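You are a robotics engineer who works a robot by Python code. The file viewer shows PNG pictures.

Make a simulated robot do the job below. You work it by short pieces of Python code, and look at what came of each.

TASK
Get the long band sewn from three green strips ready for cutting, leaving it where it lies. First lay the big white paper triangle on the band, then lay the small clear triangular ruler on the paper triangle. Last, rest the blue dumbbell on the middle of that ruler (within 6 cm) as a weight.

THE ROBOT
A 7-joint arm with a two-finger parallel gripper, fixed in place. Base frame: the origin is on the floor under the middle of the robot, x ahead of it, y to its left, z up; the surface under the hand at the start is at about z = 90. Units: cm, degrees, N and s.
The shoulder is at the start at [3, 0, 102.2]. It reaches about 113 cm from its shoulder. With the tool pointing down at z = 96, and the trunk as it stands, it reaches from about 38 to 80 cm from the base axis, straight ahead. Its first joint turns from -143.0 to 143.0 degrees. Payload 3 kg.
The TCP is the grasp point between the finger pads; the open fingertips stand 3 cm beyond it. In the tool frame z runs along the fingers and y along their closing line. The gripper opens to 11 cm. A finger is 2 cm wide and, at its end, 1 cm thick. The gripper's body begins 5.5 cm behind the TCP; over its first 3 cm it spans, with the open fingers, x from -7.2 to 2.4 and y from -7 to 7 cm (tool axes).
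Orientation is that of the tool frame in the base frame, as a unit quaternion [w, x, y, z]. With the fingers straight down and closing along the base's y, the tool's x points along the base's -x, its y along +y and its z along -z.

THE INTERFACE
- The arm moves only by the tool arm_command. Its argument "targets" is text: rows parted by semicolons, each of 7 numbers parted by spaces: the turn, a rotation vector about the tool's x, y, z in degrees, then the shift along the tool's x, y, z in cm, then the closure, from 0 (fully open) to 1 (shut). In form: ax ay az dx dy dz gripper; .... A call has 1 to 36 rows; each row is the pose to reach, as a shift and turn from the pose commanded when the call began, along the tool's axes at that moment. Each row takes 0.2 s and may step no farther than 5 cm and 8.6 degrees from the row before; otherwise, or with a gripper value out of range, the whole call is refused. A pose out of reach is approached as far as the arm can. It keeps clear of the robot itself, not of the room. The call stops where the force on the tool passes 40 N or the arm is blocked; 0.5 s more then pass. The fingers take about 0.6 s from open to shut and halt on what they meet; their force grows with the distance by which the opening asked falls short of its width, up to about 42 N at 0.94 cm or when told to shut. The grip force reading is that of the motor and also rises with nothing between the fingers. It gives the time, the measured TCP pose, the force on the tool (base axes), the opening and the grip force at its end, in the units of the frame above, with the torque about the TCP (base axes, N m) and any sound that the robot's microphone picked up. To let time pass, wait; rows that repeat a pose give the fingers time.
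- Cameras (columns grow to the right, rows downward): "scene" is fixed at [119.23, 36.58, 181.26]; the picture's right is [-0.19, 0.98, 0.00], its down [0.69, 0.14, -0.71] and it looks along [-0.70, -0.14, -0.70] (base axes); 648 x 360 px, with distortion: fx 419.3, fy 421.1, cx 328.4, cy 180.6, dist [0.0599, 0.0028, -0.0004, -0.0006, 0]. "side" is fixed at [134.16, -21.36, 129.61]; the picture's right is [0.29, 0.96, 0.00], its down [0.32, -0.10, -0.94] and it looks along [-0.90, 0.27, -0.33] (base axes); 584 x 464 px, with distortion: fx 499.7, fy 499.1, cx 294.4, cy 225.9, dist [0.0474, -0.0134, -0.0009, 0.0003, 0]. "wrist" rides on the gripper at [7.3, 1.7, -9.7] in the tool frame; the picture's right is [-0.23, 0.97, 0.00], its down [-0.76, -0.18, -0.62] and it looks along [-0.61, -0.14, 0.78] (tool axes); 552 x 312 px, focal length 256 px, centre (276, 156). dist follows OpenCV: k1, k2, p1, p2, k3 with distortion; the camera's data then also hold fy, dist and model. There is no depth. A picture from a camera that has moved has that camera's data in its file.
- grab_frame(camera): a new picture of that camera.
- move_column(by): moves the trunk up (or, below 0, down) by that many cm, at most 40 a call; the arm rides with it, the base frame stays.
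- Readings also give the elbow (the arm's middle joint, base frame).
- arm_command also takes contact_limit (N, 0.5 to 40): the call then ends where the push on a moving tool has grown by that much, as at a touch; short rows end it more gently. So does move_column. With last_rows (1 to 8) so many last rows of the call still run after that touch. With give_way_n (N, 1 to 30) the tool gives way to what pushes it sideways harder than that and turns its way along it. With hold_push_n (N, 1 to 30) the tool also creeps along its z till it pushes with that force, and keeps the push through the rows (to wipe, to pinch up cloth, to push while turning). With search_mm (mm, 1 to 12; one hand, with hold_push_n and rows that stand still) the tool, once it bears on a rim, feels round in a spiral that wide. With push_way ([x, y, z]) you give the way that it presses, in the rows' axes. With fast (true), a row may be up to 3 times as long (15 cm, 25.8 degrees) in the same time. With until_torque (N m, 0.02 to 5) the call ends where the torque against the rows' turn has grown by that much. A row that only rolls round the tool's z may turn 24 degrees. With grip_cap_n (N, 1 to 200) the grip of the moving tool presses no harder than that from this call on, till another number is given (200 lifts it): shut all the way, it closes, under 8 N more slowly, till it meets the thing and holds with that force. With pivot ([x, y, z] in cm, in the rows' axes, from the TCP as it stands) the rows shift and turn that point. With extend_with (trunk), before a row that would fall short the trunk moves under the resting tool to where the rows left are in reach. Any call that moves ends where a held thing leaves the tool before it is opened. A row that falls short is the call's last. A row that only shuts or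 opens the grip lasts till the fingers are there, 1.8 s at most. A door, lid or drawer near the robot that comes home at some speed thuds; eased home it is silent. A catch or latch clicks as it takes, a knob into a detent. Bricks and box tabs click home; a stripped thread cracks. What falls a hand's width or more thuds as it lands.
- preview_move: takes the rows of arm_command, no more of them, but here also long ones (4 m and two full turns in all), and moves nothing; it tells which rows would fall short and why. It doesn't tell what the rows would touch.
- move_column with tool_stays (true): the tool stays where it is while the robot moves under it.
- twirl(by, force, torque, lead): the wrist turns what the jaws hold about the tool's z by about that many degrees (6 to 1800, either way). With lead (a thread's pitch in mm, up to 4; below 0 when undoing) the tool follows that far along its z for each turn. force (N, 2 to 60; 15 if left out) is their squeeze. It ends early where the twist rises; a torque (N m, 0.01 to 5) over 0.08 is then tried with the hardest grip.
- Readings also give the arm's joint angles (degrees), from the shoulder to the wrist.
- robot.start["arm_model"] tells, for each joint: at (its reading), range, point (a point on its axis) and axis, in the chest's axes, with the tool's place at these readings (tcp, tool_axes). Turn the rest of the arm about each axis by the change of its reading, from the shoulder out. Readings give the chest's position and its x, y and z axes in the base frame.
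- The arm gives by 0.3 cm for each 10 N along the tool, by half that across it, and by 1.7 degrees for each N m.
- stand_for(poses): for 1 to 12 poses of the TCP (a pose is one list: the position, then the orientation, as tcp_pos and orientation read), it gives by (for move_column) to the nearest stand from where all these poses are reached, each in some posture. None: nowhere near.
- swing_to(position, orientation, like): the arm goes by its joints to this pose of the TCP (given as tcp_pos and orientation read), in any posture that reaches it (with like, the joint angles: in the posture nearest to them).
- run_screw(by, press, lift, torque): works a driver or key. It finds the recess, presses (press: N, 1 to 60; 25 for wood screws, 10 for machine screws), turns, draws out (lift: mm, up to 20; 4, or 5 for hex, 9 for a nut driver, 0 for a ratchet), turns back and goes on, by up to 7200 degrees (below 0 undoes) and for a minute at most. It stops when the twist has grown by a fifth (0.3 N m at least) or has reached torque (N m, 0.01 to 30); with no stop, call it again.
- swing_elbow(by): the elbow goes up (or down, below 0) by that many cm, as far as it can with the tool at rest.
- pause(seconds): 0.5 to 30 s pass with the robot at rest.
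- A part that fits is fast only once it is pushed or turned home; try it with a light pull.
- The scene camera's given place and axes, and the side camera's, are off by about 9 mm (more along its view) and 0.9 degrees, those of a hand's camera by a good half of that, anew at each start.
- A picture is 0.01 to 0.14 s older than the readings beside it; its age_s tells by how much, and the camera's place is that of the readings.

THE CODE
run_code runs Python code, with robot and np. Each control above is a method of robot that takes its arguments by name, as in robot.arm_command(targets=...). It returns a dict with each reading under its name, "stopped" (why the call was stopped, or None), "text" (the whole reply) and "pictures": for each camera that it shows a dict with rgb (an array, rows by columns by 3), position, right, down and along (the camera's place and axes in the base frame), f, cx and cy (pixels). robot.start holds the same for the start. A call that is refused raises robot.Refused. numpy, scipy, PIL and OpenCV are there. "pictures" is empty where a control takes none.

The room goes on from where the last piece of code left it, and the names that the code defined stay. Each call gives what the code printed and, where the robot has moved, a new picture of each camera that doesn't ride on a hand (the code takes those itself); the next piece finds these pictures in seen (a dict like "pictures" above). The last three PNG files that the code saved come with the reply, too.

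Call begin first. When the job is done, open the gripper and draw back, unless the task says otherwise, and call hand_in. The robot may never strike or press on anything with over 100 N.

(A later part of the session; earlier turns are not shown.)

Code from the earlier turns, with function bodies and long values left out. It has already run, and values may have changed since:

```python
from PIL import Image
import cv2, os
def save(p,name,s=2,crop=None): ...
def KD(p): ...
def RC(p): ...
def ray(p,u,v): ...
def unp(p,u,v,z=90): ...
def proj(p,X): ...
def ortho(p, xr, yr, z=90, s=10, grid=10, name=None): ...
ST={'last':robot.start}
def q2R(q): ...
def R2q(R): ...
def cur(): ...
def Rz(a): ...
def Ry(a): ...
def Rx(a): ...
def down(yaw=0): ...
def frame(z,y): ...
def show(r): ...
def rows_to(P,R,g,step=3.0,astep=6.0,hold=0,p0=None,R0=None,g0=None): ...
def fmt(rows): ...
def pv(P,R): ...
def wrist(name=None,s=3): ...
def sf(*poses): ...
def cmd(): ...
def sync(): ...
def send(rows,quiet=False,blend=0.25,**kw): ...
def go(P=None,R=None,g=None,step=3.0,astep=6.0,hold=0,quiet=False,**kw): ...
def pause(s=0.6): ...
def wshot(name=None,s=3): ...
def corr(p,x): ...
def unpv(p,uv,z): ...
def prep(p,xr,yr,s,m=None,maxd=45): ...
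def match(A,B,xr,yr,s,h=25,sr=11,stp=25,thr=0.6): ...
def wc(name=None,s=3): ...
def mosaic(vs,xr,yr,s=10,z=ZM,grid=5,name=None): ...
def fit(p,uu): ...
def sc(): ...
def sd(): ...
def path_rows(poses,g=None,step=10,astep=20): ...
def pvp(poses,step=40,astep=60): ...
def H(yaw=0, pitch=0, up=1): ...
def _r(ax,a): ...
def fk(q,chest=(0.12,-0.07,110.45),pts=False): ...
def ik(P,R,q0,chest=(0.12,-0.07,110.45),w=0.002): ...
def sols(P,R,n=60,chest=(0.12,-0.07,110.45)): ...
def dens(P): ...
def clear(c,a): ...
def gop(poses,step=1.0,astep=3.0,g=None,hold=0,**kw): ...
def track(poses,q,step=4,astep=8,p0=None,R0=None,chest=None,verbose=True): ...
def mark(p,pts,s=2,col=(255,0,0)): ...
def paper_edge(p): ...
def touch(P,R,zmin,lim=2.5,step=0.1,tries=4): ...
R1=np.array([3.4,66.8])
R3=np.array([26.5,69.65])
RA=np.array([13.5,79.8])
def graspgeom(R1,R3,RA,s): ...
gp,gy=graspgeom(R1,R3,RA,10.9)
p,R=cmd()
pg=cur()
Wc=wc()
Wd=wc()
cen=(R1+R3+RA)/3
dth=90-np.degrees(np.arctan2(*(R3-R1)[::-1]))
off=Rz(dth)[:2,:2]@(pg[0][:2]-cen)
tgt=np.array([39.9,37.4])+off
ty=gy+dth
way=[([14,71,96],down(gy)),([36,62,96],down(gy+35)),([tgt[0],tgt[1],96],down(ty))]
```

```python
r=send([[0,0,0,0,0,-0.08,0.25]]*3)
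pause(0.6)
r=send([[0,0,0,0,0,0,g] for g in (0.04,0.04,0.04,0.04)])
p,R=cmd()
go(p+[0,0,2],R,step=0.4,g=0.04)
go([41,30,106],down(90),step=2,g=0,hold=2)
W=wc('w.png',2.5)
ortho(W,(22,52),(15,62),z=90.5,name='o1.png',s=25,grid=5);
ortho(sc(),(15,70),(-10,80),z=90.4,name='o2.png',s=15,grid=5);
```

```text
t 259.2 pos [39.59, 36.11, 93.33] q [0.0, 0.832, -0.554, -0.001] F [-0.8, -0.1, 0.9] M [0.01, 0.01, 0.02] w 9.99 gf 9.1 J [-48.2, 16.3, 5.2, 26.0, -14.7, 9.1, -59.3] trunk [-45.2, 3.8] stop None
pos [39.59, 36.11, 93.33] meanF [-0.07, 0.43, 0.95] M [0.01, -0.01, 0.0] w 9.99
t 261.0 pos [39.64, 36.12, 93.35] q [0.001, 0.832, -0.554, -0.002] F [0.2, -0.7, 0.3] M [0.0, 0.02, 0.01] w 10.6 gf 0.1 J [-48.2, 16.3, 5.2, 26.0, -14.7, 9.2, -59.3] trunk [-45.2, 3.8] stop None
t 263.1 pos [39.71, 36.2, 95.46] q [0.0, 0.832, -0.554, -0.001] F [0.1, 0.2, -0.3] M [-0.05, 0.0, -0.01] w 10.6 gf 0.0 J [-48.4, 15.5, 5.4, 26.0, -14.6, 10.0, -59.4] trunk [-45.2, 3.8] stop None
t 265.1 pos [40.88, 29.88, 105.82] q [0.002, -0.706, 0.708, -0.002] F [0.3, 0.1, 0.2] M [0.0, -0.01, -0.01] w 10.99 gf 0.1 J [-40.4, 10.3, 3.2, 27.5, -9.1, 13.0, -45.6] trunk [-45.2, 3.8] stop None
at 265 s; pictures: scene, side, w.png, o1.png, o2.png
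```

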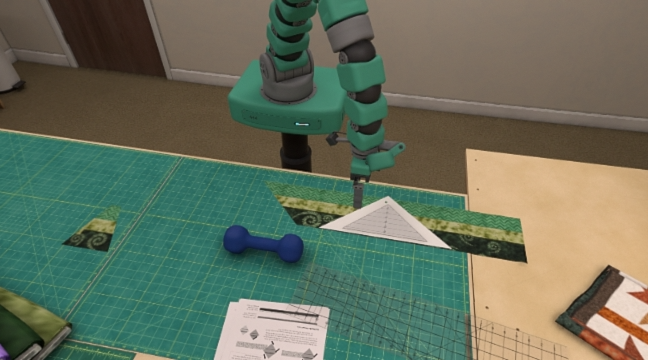

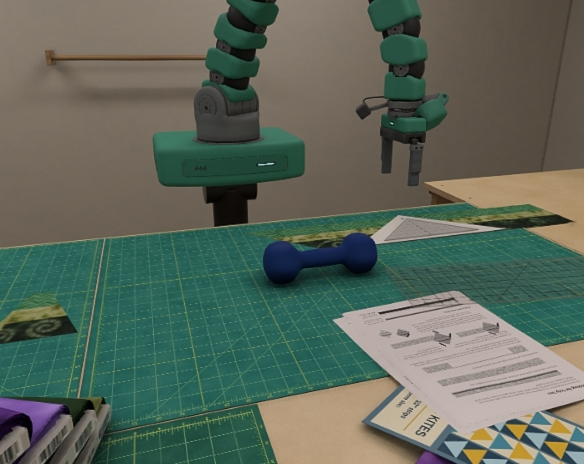

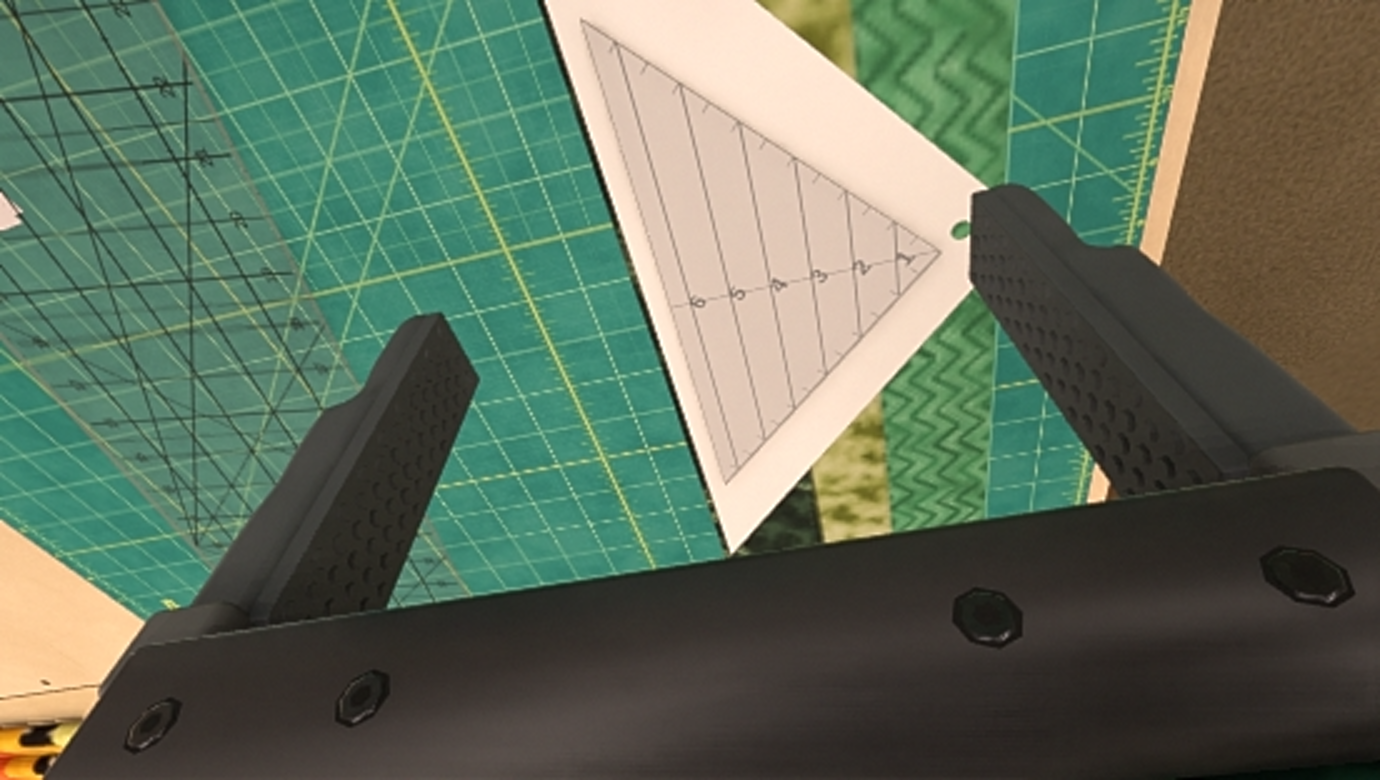

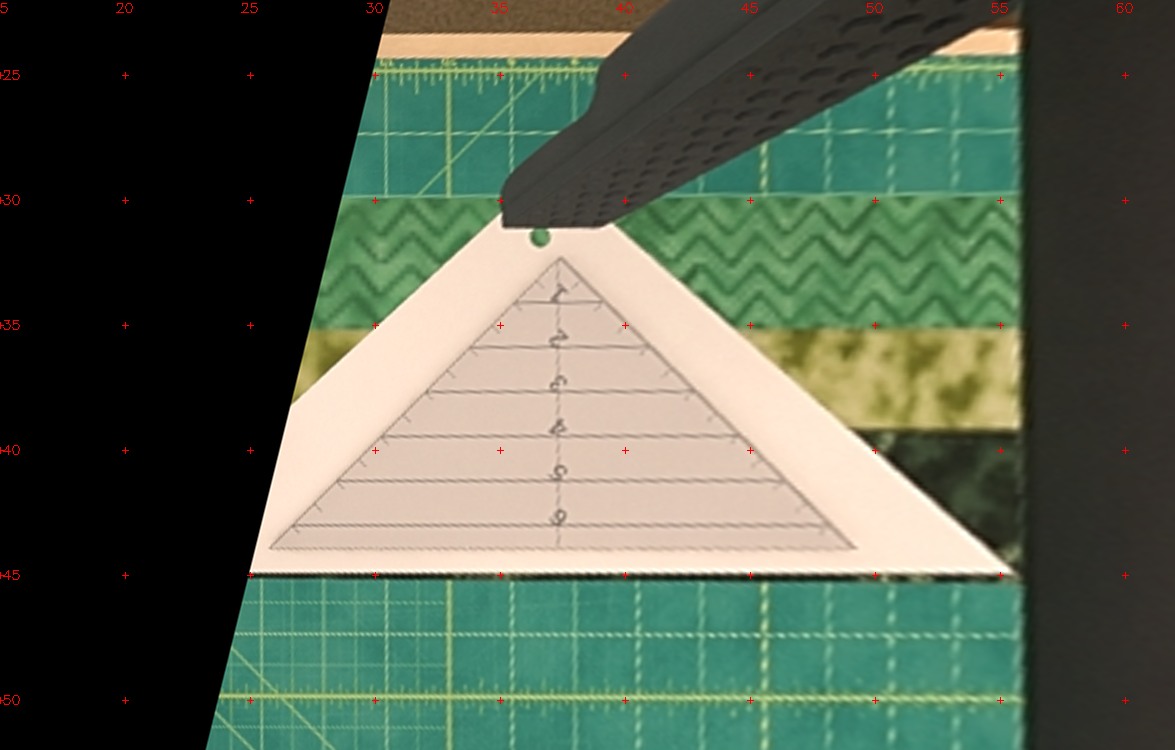

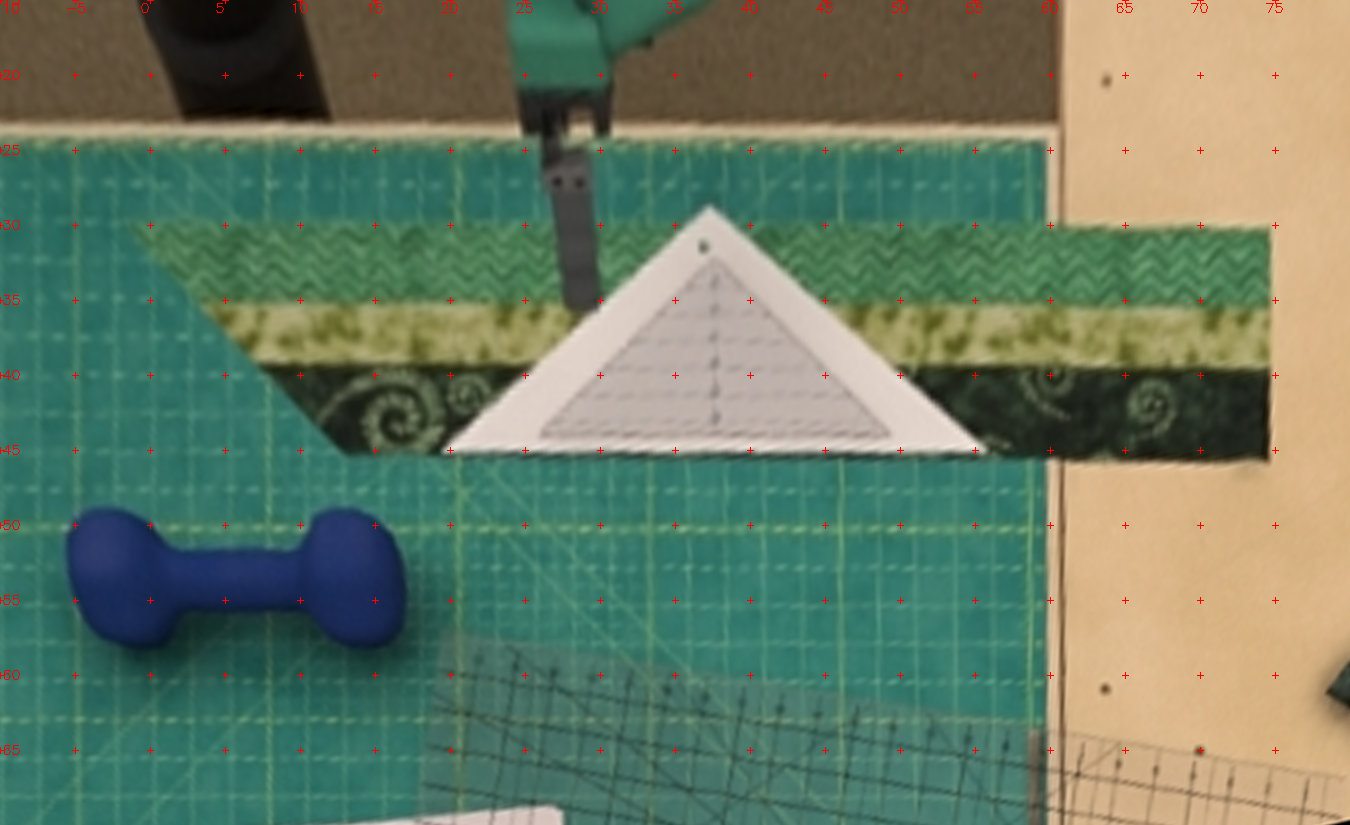

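```python
go([50,12,112],down(90),step=3)
go([56,0,110],down(90),step=3,hold=2)
Wa=wc('w.png',2.5)
go([52,7.5,110],down(0),step=3,astep=7,hold=2)
Wb=wc('w2.png',2.5)
Image.fromarray(np.vstack([ortho(w,(46,66),(-8,24),z=93.5,s=25,grid=5) for w in (Wa,Wb)])).save('o1.png')
```

```text
t 267.1 pos [49.77, 11.78, 111.9] q [0.002, -0.706, 0.708, -0.001] F [0.3, -0.1, -0.2] M [0.0, 0.01, 0.06] w 10.99 gf 0.0 J [-20.9, 8.2, 9.4, 26.3, -22.1, 17.0, -62.7] trunk [-45.2, 3.8] stop None
t 268.7 pos [55.71, -0.13, 110.2] q [0.002, -0.706, 0.708, -0.002] F [0.1, -0.2, 0.1] M [0.0, -0.03, -0.02] w 10.99 gf 0.0 J [-12.1, 10.4, 14.0, 23.4, -29.3, 18.5, -75.5] trunk [-45.2, 3.8] stop None
t 272.1 pos [51.91, 7.68, 110.02] q [0.0, 0.002, 1.0, -0.001] F [-1.5, 0.6, 0.7] M [0.01, -0.01, -0.02] w 10.99 gf 0.1 J [-7.5, 9.6, -1.9, 26.0, 4.3, 15.8, 6.6] trunk [-45.2, 3.8] stop None
at 272 s; pictures: scene, side, w.png, w2.png, o1.png
```

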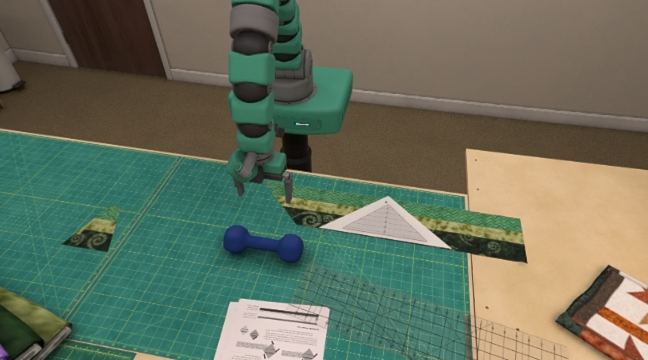

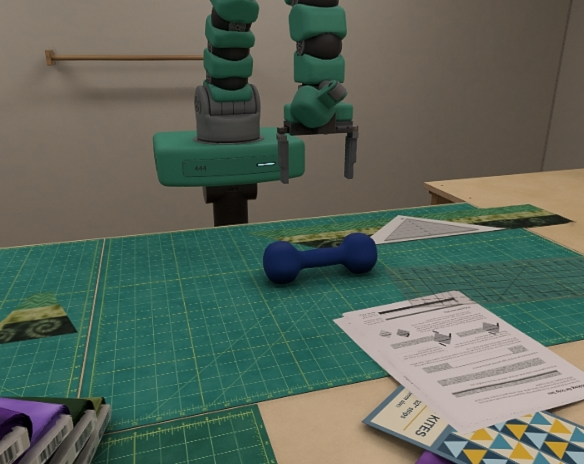

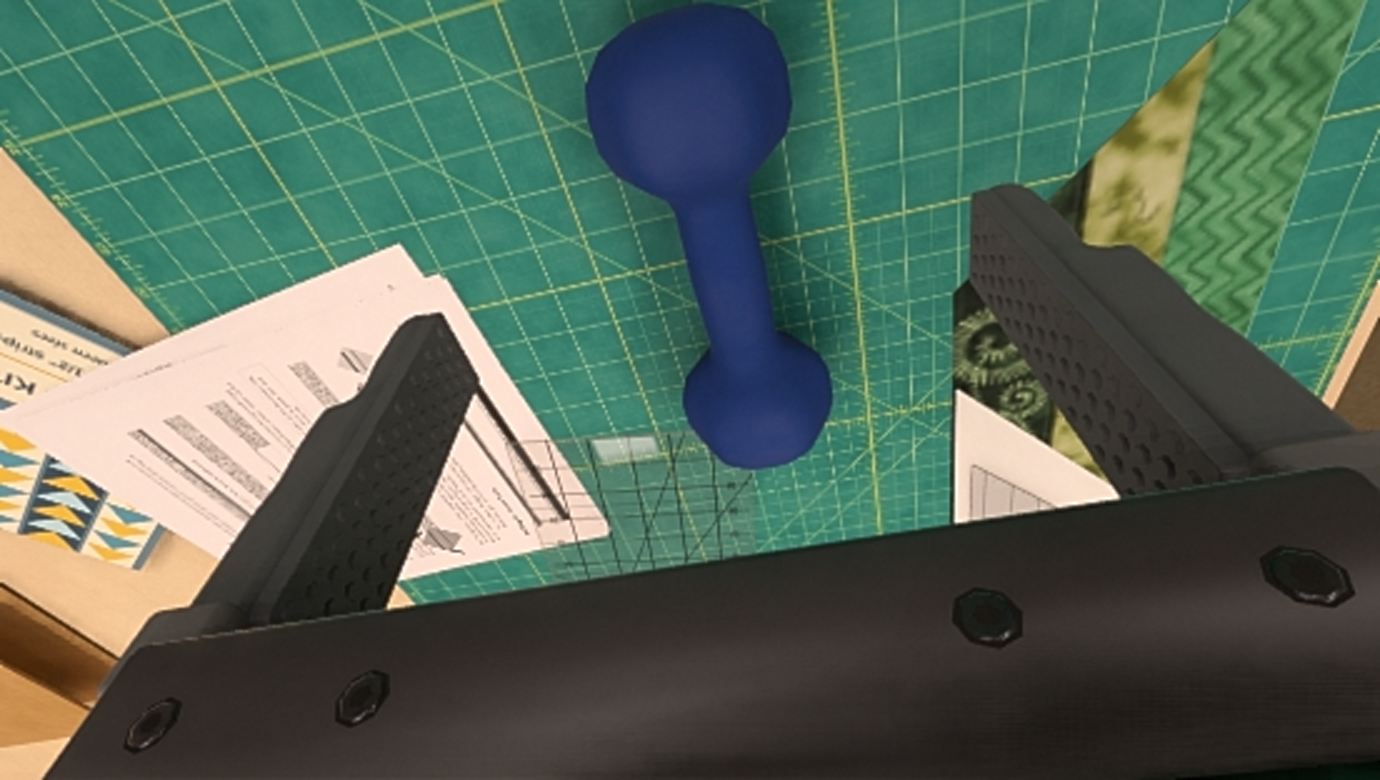

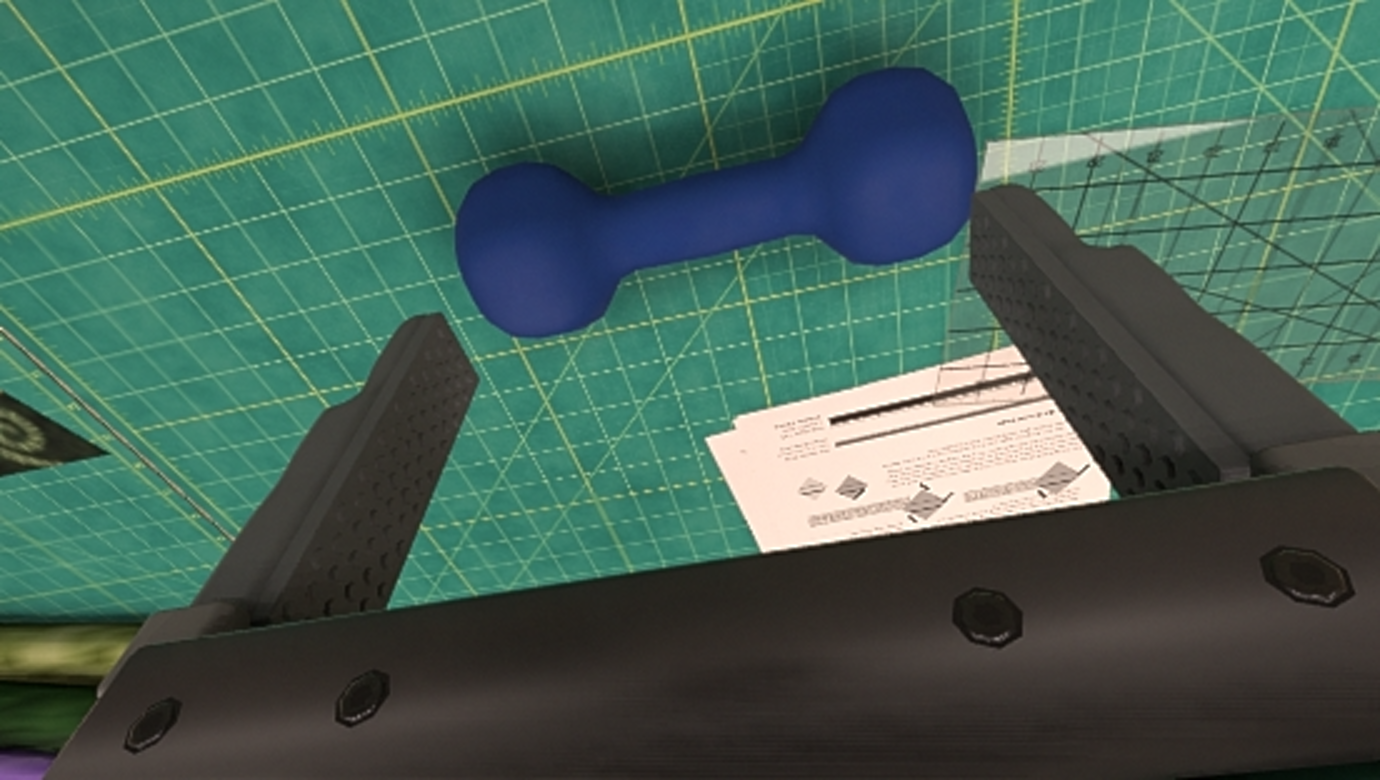

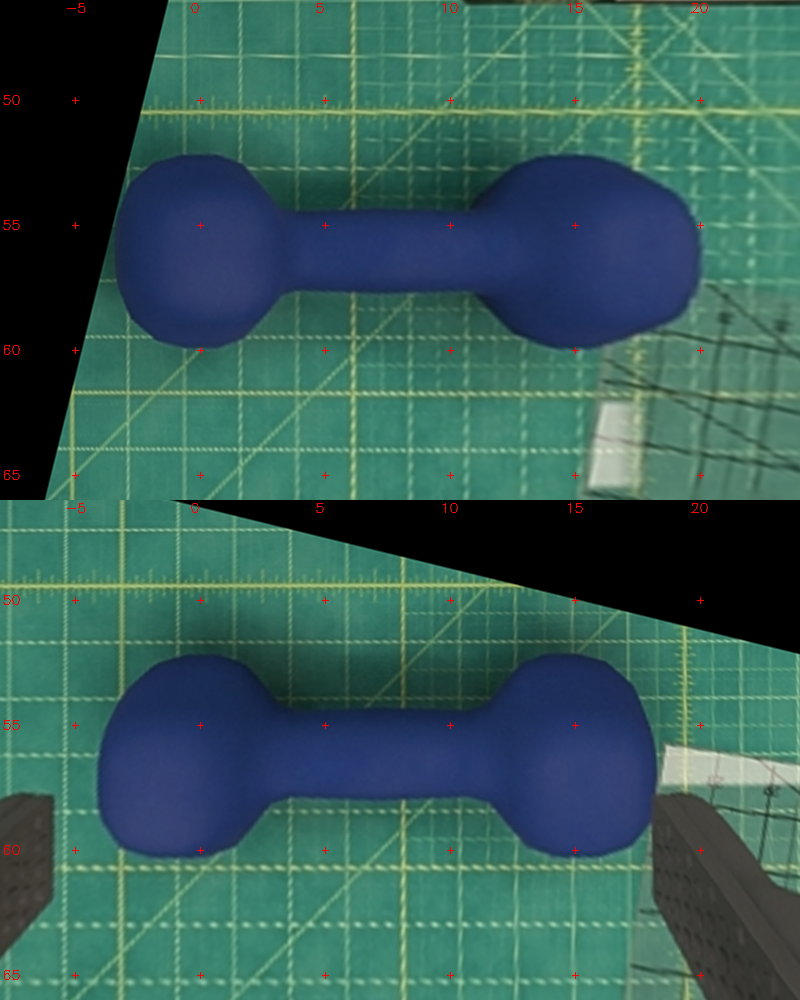

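```python
go([56.05,7.3,104],down(90),step=2.5,astep=7,g=0.35,hold=1,grip_cap_n=200)
go([56.05,7.3,98],down(90),step=1.5,hold=1)
r=go([56.05,7.3,94.1],down(90),step=0.7,hold=1,contact_limit=6)
Wa=wc()
if not r['stopped']:
    r=send([[0,0,0,0,0,0,g] for g in (0.5,0.6,0.66,0.72,0.8,0.9,1,1)])
    pause()
Wb=wc()
Image.fromarray(np.vstack([cv2.resize(w['rgb'][:260],None,fx=2,fy=2,interpolation=cv2.INTER_CUBIC) for w in (Wa,Wb)])).save('w.png')
```

```text
t 275.0 pos [56.1, 7.29, 103.97] q [-0.001, -0.707, 0.707, 0.0] F [-0.7, 0.3, 0.1] M [0.01, -0.03, -0.03] w 7.18 gf 0.1 J [-17.9, 12.8, 12.1, 23.8, -26.2, 15.6, -69.2] trunk [-45.2, 3.8] stop None
t 276.2 pos [56.06, 7.16, 98.05] q [-0.002, -0.706, 0.708, 0.0] F [-0.2, -0.2, 0.4] M [0.03, 0.02, 0.01] w 7.18 gf 0.1 J [-16.9, 15.0, 11.6, 24.3, -26.6, 12.9, -68.3] trunk [-45.2, 3.8] stop None
t 278.2 pos [56.13, 7.16, 94.18] q [-0.001, -0.706, 0.708, -0.001] F [0.3, 0.0, -1.2] M [0.01, -0.01, -0.01] w 7.18 gf 0.1 J [-16.8, 16.5, 11.3, 24.3, -26.7, 11.3, -68.1] trunk [-45.2, 3.8] stop None
t 280.6 pos [56.14, 7.36, 94.0] q [-0.001, 0.709, -0.706, 0.002] F [-2.6, 0.6, -0.2] M [-0.2, -0.1, -0.06] w 3.29 gf 41.6 J [-16.7, 16.5, 11.3, 24.4, -26.8, 11.1, -68.2] trunk [-45.2, 3.8] stop None
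pos [56.14, 7.36, 94.0] meanF [-2.5, 0.06, -0.06] M [-0.22, -0.07, -0.07] w 3.29
at 281 s; pictures: scene, side, w.png
```

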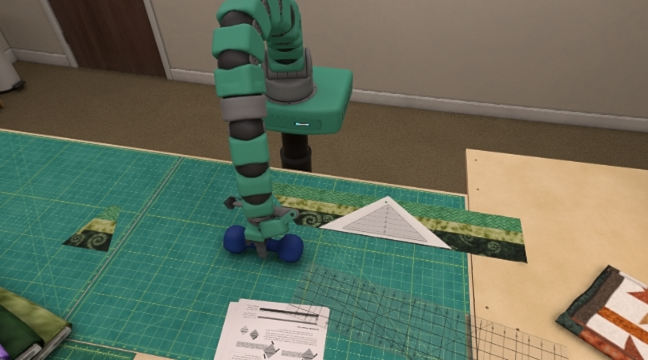

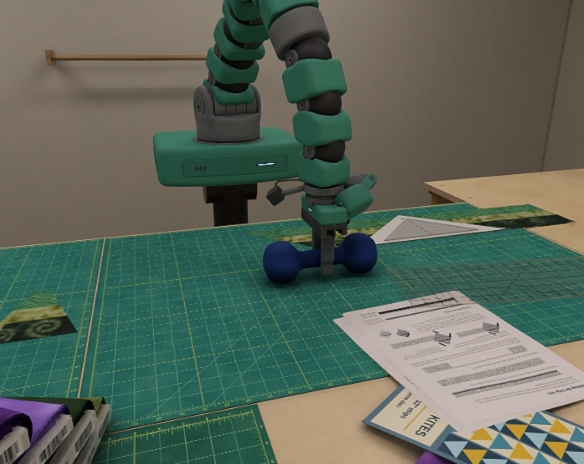

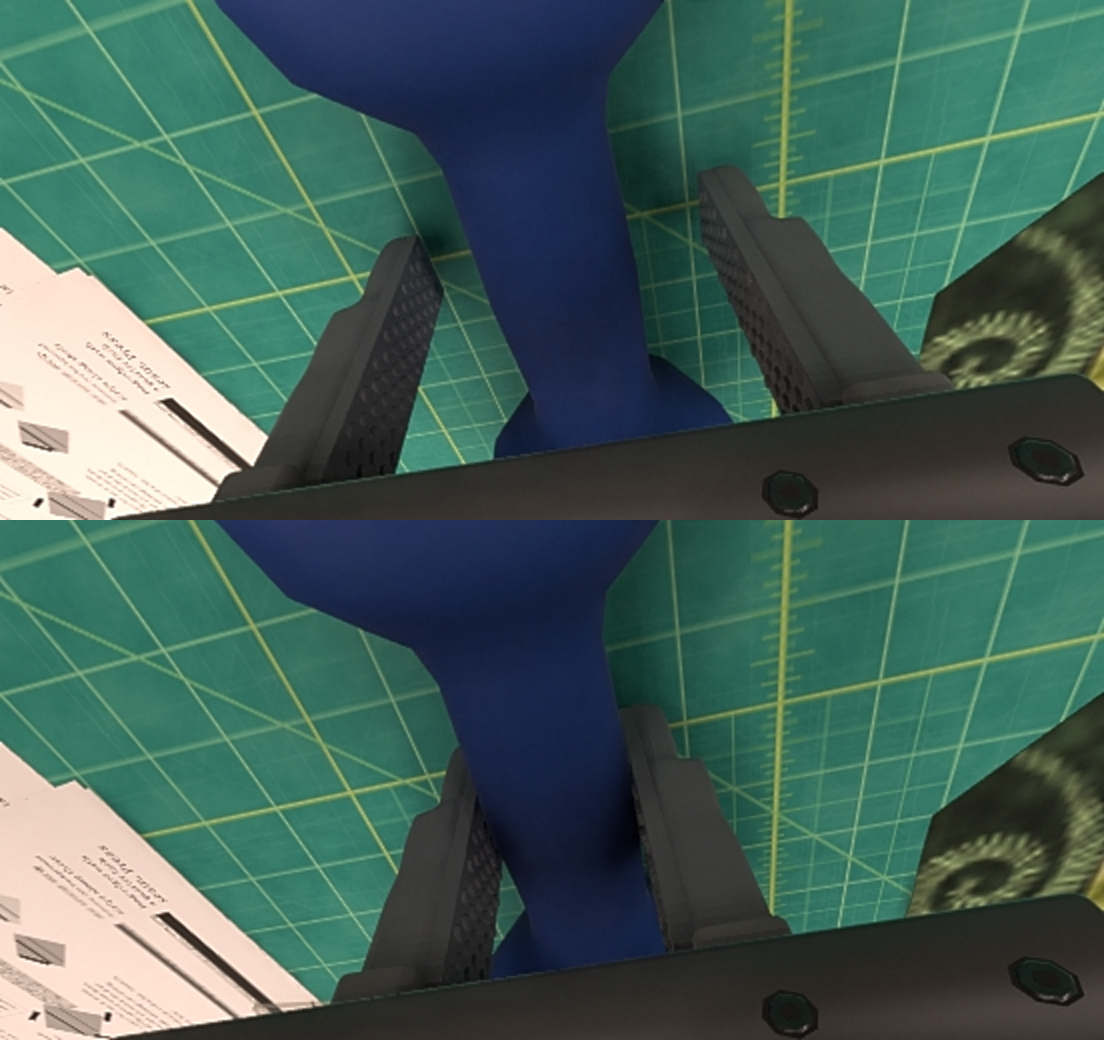

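```python
r=go([56.05,7.3,97.5],down(90),step=0.4,hold=2)
pause(1.5)
Wc=wc('w.png',2)
save(sd(),'o1.png',6,(240,170,400,300))
```

```text
t 284.3 pos [56.04, 7.28, 98.43] q [-0.002, 0.709, -0.705, 0.003] F [-1.4, 0.0, 5.5] M [-0.04, 0.03, 0.04] w 0.01 gf 32.1 J [-16.8, 14.8, 11.4, 24.5, -26.7, 12.7, -68.5] trunk [-45.2, 3.8] stop stopped in row 11: the force on the tool passed its limit at 53 N (the readings are from after the stop); the commanded pose is now the measured one
pos [56.09, 7.28, 98.44] meanF [0.02, 0.11, 0.46] M [0.01, 0.02, 0.0] w 0.01
at 286 s; hardest force stop 53 N; pictures: scene, side, w.png, o1.png
```

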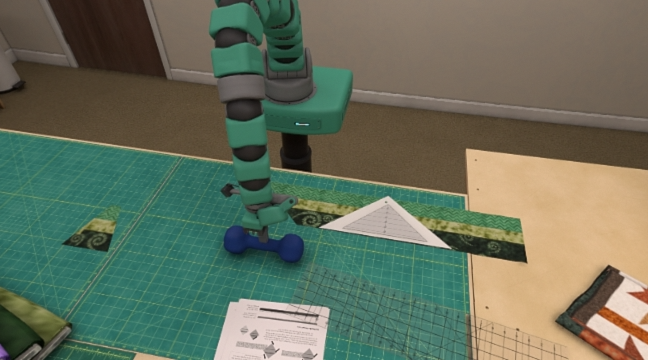

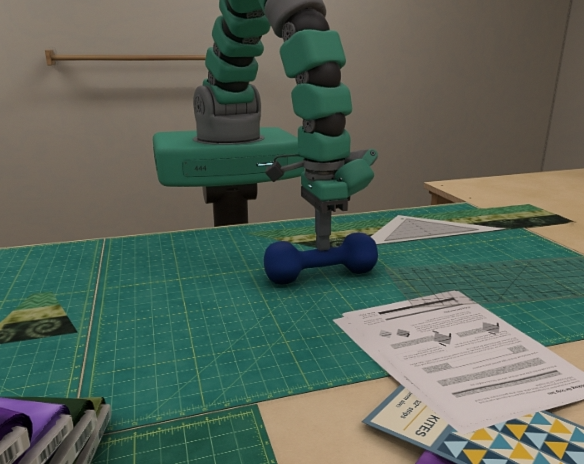

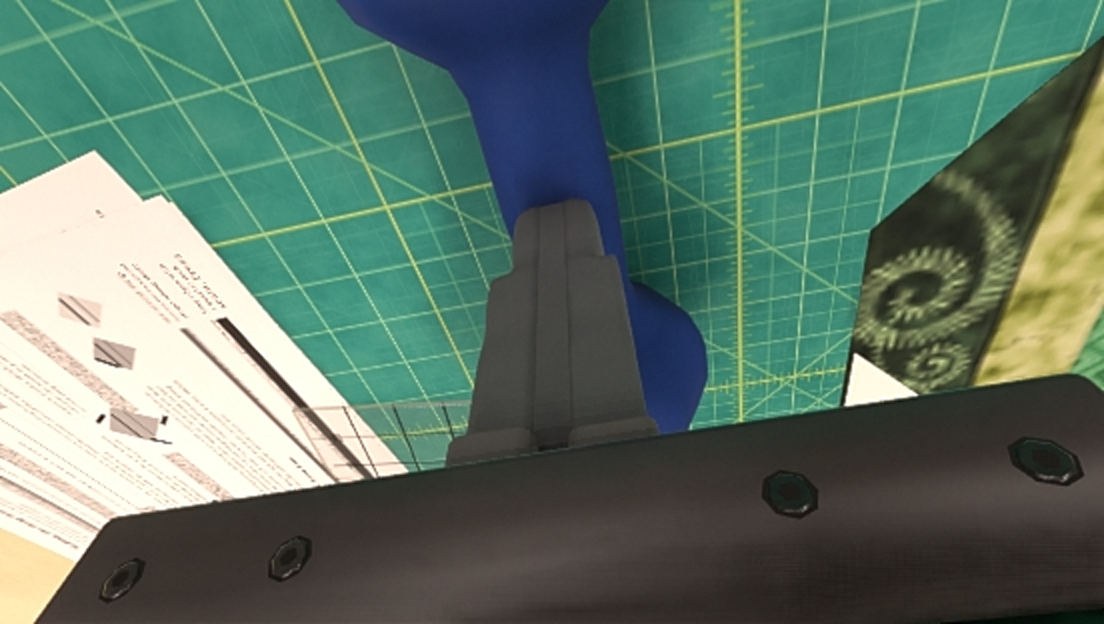

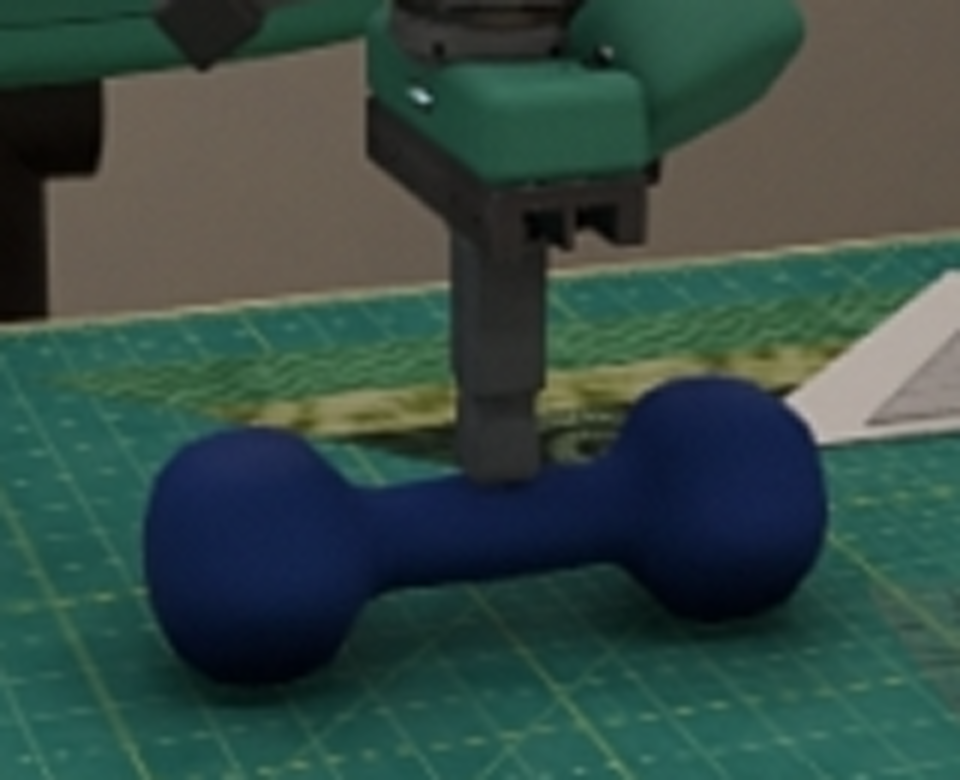

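```python
print(r['text'])
go([56.05,7.3,101],down(90),step=1,g=1)
go([56.05,7.3,101],down(90),g=0.35,hold=3)
go([56,0,110],down(90),step=3,hold=1,g=0)
Wa=wc()
go([52,7.5,110],down(0),step=3,astep=7,hold=2)
Wb=wc()
Image.fromarray(np.vstack([ortho(w,(46,66),(-8,24),z=93.5,s=25,grid=5) for w in (Wa,Wb)])).save('o1.png')
```

```text
clock: 284.3
tcp_pos: [56.04, 7.28, 98.43]
orientation: [-0.002, 0.709, -0.705, 0.003]
ft_force: [-1.4, 0.0, 5.5]
mean force: [-3.12, -0.14, 9.68]
moment: [-0.04, 0.03, 0.04]
grip_width: 0.01
finger_force: 32.1
joint angles: [-16.8, 14.8, 11.4, 24.5, -26.7, 12.7, -68.5]
elbow: [43.39, 2.46, 142.24]
joints allow a turn about the tool's z of: [270.0, -110.0]
trunk travel left (down, up): [-45.2, 3.8]
chest position: [0.01, 0.02, 115.67]
chest axes: [[1.0, 0.0, -0.0003], [0.0, 1.0, 0.0], [0.0003, 0.0, 1.0]]
stops so far: 1, the hardest at 53 N
stopped in row 11: the force on the tool passed its limit at 53 N (the readings are from after the stop); the commanded pose is now the measured one
t 286.8 pos [56.17, 7.36, 100.95] q [0.001, -0.706, 0.708, 0.0] F [0.8, 0.1, -0.6] M [0.03, 0.01, 0.01] w 0.01 gf 32.1 J [-17.3, 13.9, 11.7, 24.2, -26.2, 14.0, -68.6] trunk [-45.2, 3.8] stop None
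t 288.1 pos [55.97, 7.36, 100.85] q [-0.002, 0.708, -0.706, -0.001] F [0.2, -0.4, -0.1] M [0.02, 0.01, 0.01] w 7.11 gf 0.2 J [-17.2, 13.8, 11.7, 24.2, -26.3, 14.0, -68.8] trunk [-45.2, 3.8] stop None
t 289.6 pos [55.95, 0.07, 110.1] q [-0.002, 0.709, -0.706, 0.0] F [-0.2, 0.5, 1.2] M [-0.01, -0.05, 0.03] w 11.0 gf 0.1 J [-12.6, 10.6, 14.4, 23.1, -29.4, 18.7, -76.2] trunk [-45.2, 3.8] stop None
t 292.8 pos [51.89, 7.54, 110.0] q [0.002, 0.002, 1.0, -0.001] F [0.2, 0.2, 0.1] M [-0.02, -0.02, -0.02] w 11.0 gf 0.1 J [-7.6, 9.5, -1.8, 26.1, 4.1, 15.6, 6.7] trunk [-45.2, 3.8] stop None
at 293 s; pictures: scene, side, o1.png
```

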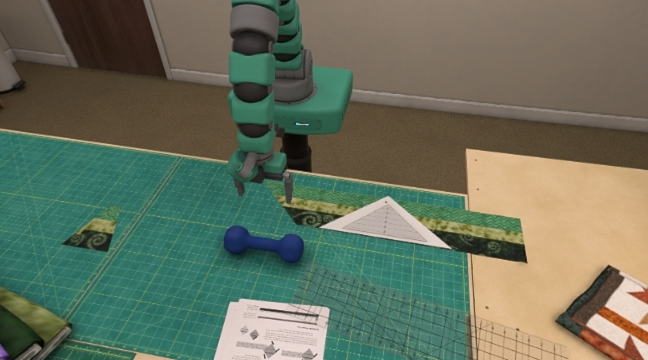

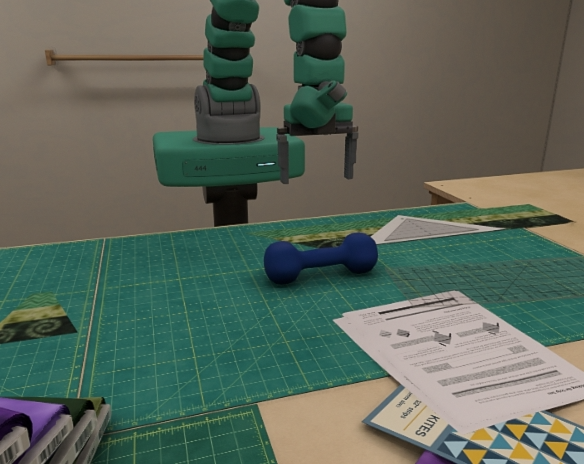

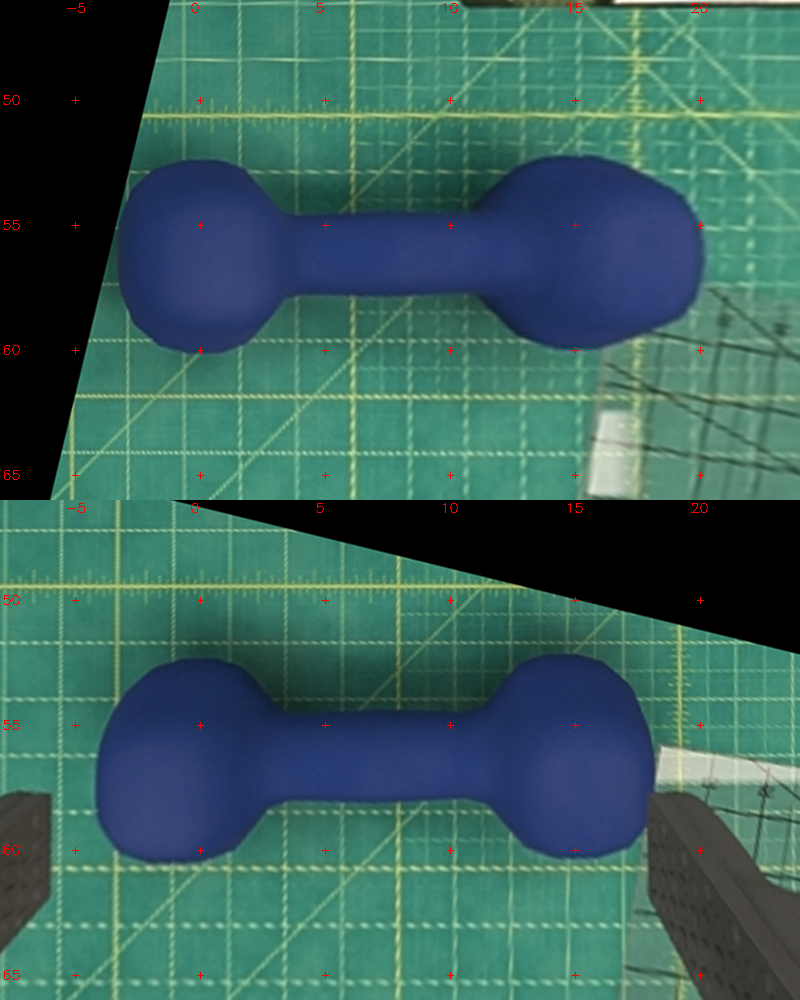

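```python
go([56.1,7.25,104],down(90.5),step=2.5,astep=7,g=0.35,hold=1,quiet=True)
go([56.1,7.25,98],down(90.5),step=1.5,hold=1,quiet=True)
r=go([56.1,7.25,93.6],down(90.5),step=0.6,hold=2,contact_limit=6)
r=send([[0,0,0,0,0,0,g] for g in (0.5,0.6,0.66,0.72,0.8,0.9,1,1)])
pause()
ims=[sd()['rgb']]; wims=[wc()['rgb']]
for k in range(7):
    r=send([[0,0,0,0,0,-0.1,1],[0,0,0,0,0,-0.2,1]]+[[0,0,0,0,0,-0.2,1]]*3,quiet=True,blend=0)
    print(r['tcp_pos'],r.get('mean force'),r['moment'],r['grip_width'],r['finger_force'],r['stopped'])
    if r['stopped']: break
ims.append(sd()['rgb']); wims.append(wc()['rgb'])
Image.fromarray(np.hstack([cv2.resize(a[200:300,250:390],None,fx=6,fy=6,interpolation=cv2.INTER_CUBIC) for a in ims])).save('o1.png')
Image.fromarray(np.vstack([cv2.resize(a[:260],None,fx=2,fy=2,interpolation=cv2.INTER_CUBIC) for a in wims])).save('w.png')
```

```text
t 299.4 pos [55.97, 7.36, 93.51] q [0.0, 0.711, -0.703, 0.001] F [0.5, 0.3, 0.4] M [0.04, -0.01, -0.01] w 7.21 gf 0.0 J [-17.0, 16.8, 11.6, 24.2, -27.1, 11.1, -68.7] trunk [-45.2, 3.8] stop None
t 301.6 pos [56.05, 7.28, 93.6] q [0.001, 0.711, -0.703, 0.0] F [-2.7, 0.7, -0.1] M [-0.38, -0.02, -0.09] w 3.26 gf 41.7 J [-17.0, 16.8, 11.6, 24.2, -27.1, 11.1, -68.7] trunk [-45.2, 3.8] stop None
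pos [56.05, 7.28, 93.6] meanF [-2.75, -0.24, 0.08] M [-0.36, -0.04, -0.11] w 3.26
[56.08, 7.28, 93.61] [-1.99, 0.25, -8.17] [-0.69, -0.09, -0.18] 3.26 41.7 None
[56.07, 7.2, 93.5] [-0.63, 0.13, -14.81] [-0.01, -0.01, -0.01] 3.26 41.6 None
[56.19, 7.21, 93.82] [-0.14, 0.11, -17.14] [0.03, 0.03, -0.01] 3.26 41.5 None
[56.22, 7.18, 93.8] [-0.04, 0.24, -18.02] [0.02, -0.01, -0.01] 3.26 41.5 None
[56.18, 7.26, 93.92] [-0.22, -0.24, -17.63] [0.04, -0.02, 0.0] 3.26 41.7 None
[56.11, 7.34, 94.08] [-0.12, 0.07, -17.92] [0.03, -0.01, 0.02] 3.26 41.2 None
[56.03, 7.3, 94.33] [-0.1, 0.32, -17.69] [0.05, 0.02, -0.01] 3.26 41.4 None
at 310 s; pictures: scene, side, o1.png, w.png
```

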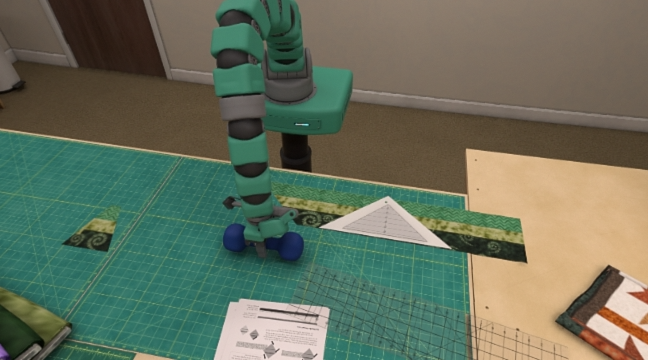

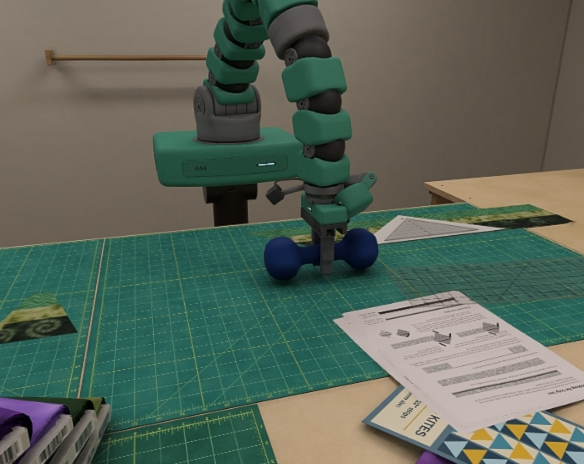

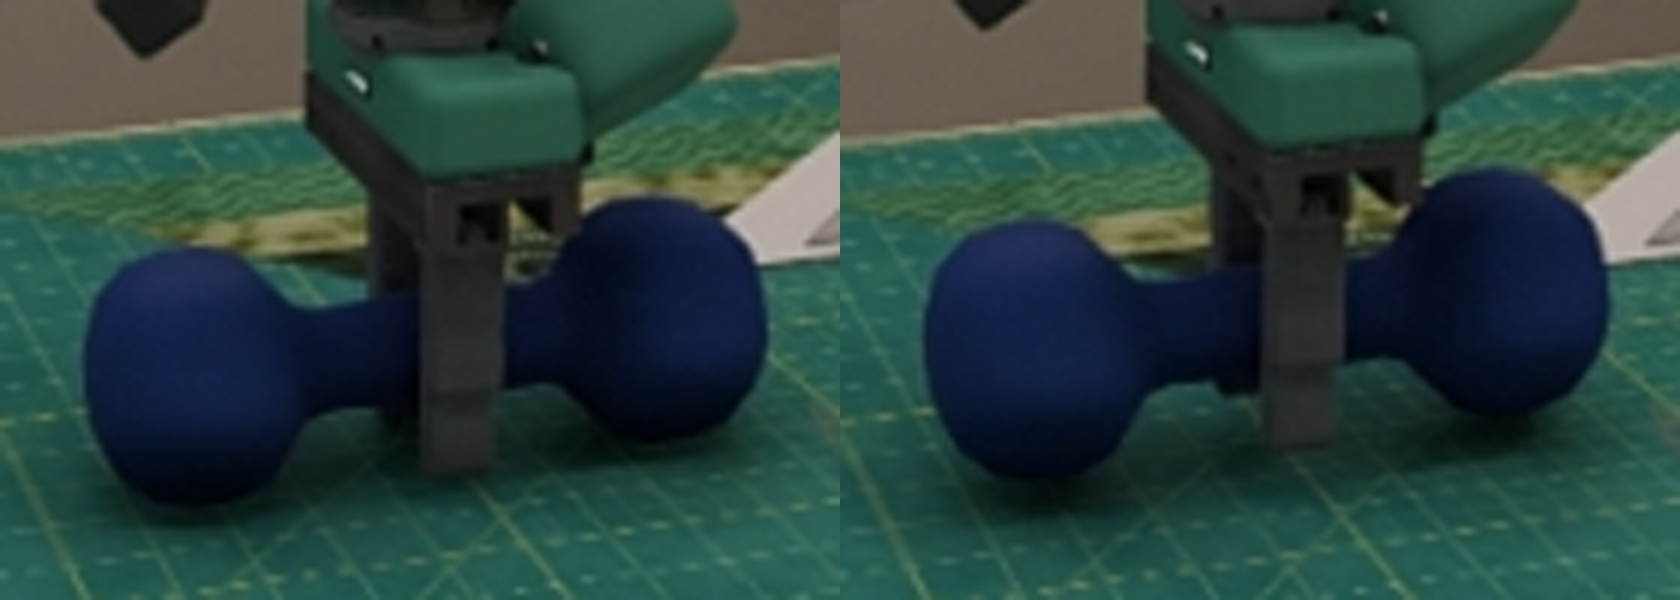

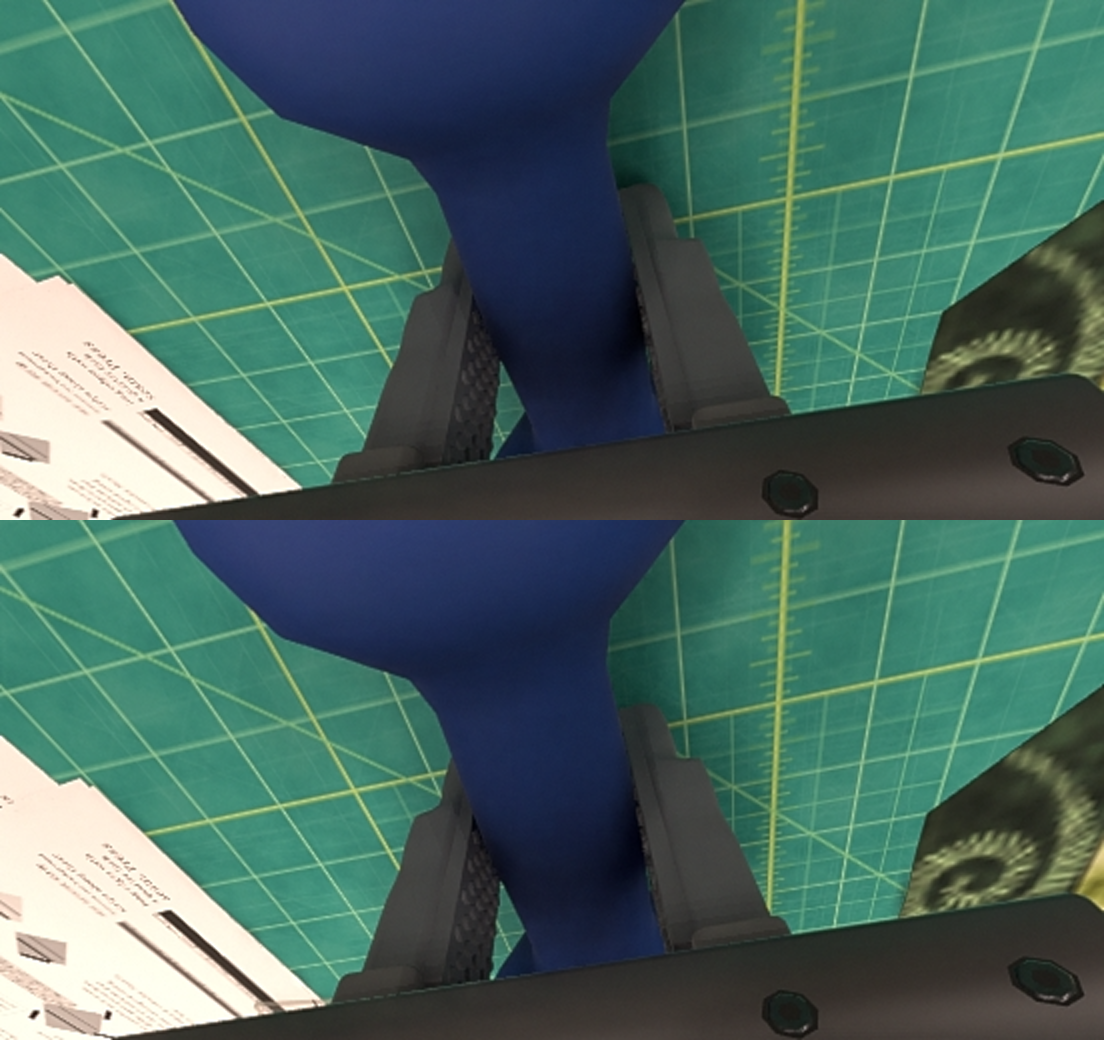

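```python
def bluemask(a):
    a=a.astype(float); return np.clip((a[...,2]-a[...,1]-5)/25,0,1)
def slipm(a):
    m=bluemask(a); return round(float(m[:70].sum()),1)
print([slipm(a) for a in wims], 'first grip (0.4 cm shallower) for scale')
for k in range(3):
    r=robot.pause(seconds=3); ST['last']=r
    print(r['tcp_pos'],r['mean force'],r['moment'],r['grip_width'],slipm(wc()['rgb']))
```

```text
[13798.0, 13809.7] first grip (0.4 cm shallower) for scale
[56.06, 7.3, 94.33] [0.03, 0.15, -17.76] [0.03, -0.02, 0.02] 3.26 13606.4
[56.05, 7.3, 94.33] [0.02, 0.05, -17.87] [0.0, 0.02, -0.01] 3.26 13706.4
[56.06, 7.3, 94.33] [-0.14, 0.03, -17.84] [0.01, -0.01, 0.01] 3.26 13770.6
at 319 s; pictures: scene, side
```

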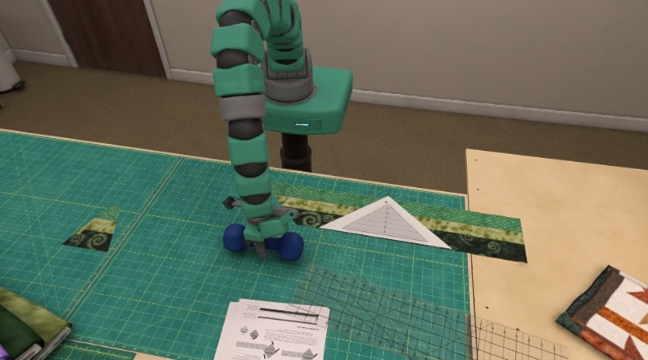

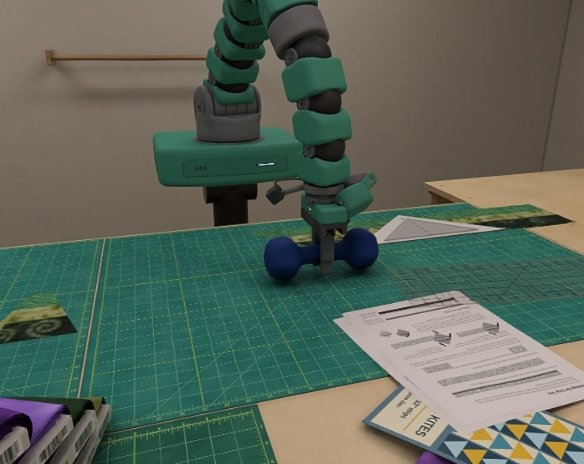

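```python
r=send([[0,0,0,0,0,0.1*i,1] for i in range(1,5)]+[[0,0,0,0,0,0.4,1]]*3,quiet=True,blend=0)
print(r['tcp_pos'],r.get('mean force'),r['grip_width'],r['finger_force'])
for cap in (39,36,33,30,27):
    r=send([[0,0,0,0,0,0,1]]*6,quiet=True,blend=0,grip_cap_n=cap)
    print(cap,r['tcp_pos'],r.get('mean force'),r['ft_force'],r['grip_width'],r['finger_force'],slipm(wc()['rgb']),r['stopped'])
    if r['mean force'][2]>-16.5: break
r=send([[0,0,0,0,0,0,1]]*4,quiet=True,blend=0,grip_cap_n=200)
print(r['tcp_pos'],r.get('mean force'),r['grip_width'],r['finger_force'])
W=wc('w.png',2)
```

```text
[56.09, 7.29, 94.02] [-0.05, -0.16, -17.55] 3.26 41.5
39 [56.08, 7.3, 94.03] [-0.07, 0.11, -17.81] [0.1, -0.1, -18.8] 3.26 41.7 13629.4 None
36 [56.08, 7.3, 94.03] [-0.02, -0.02, -17.81] [-0.3, 1.0, -17.2] 3.26 41.6 13704.0 None
33 [56.08, 7.3, 94.03] [0.14, -0.19, -17.99] [0.0, -0.3, -17.4] 3.26 40.9 13710.8 None
30 [56.1, 7.28, 94.05] [-0.04, -0.25, -17.79] [-0.3, -0.4, -17.6] 3.29 25.5 13513.6 None
27 [56.1, 7.28, 94.05] [-0.29, -0.25, -17.86] [0.3, -1.1, -17.3] 3.29 25.3 13654.1 None
[56.12, 7.26, 94.08] [-0.07, 0.54, -17.54] 3.27 42.2
at 328 s; pictures: scene, side, w.png
```

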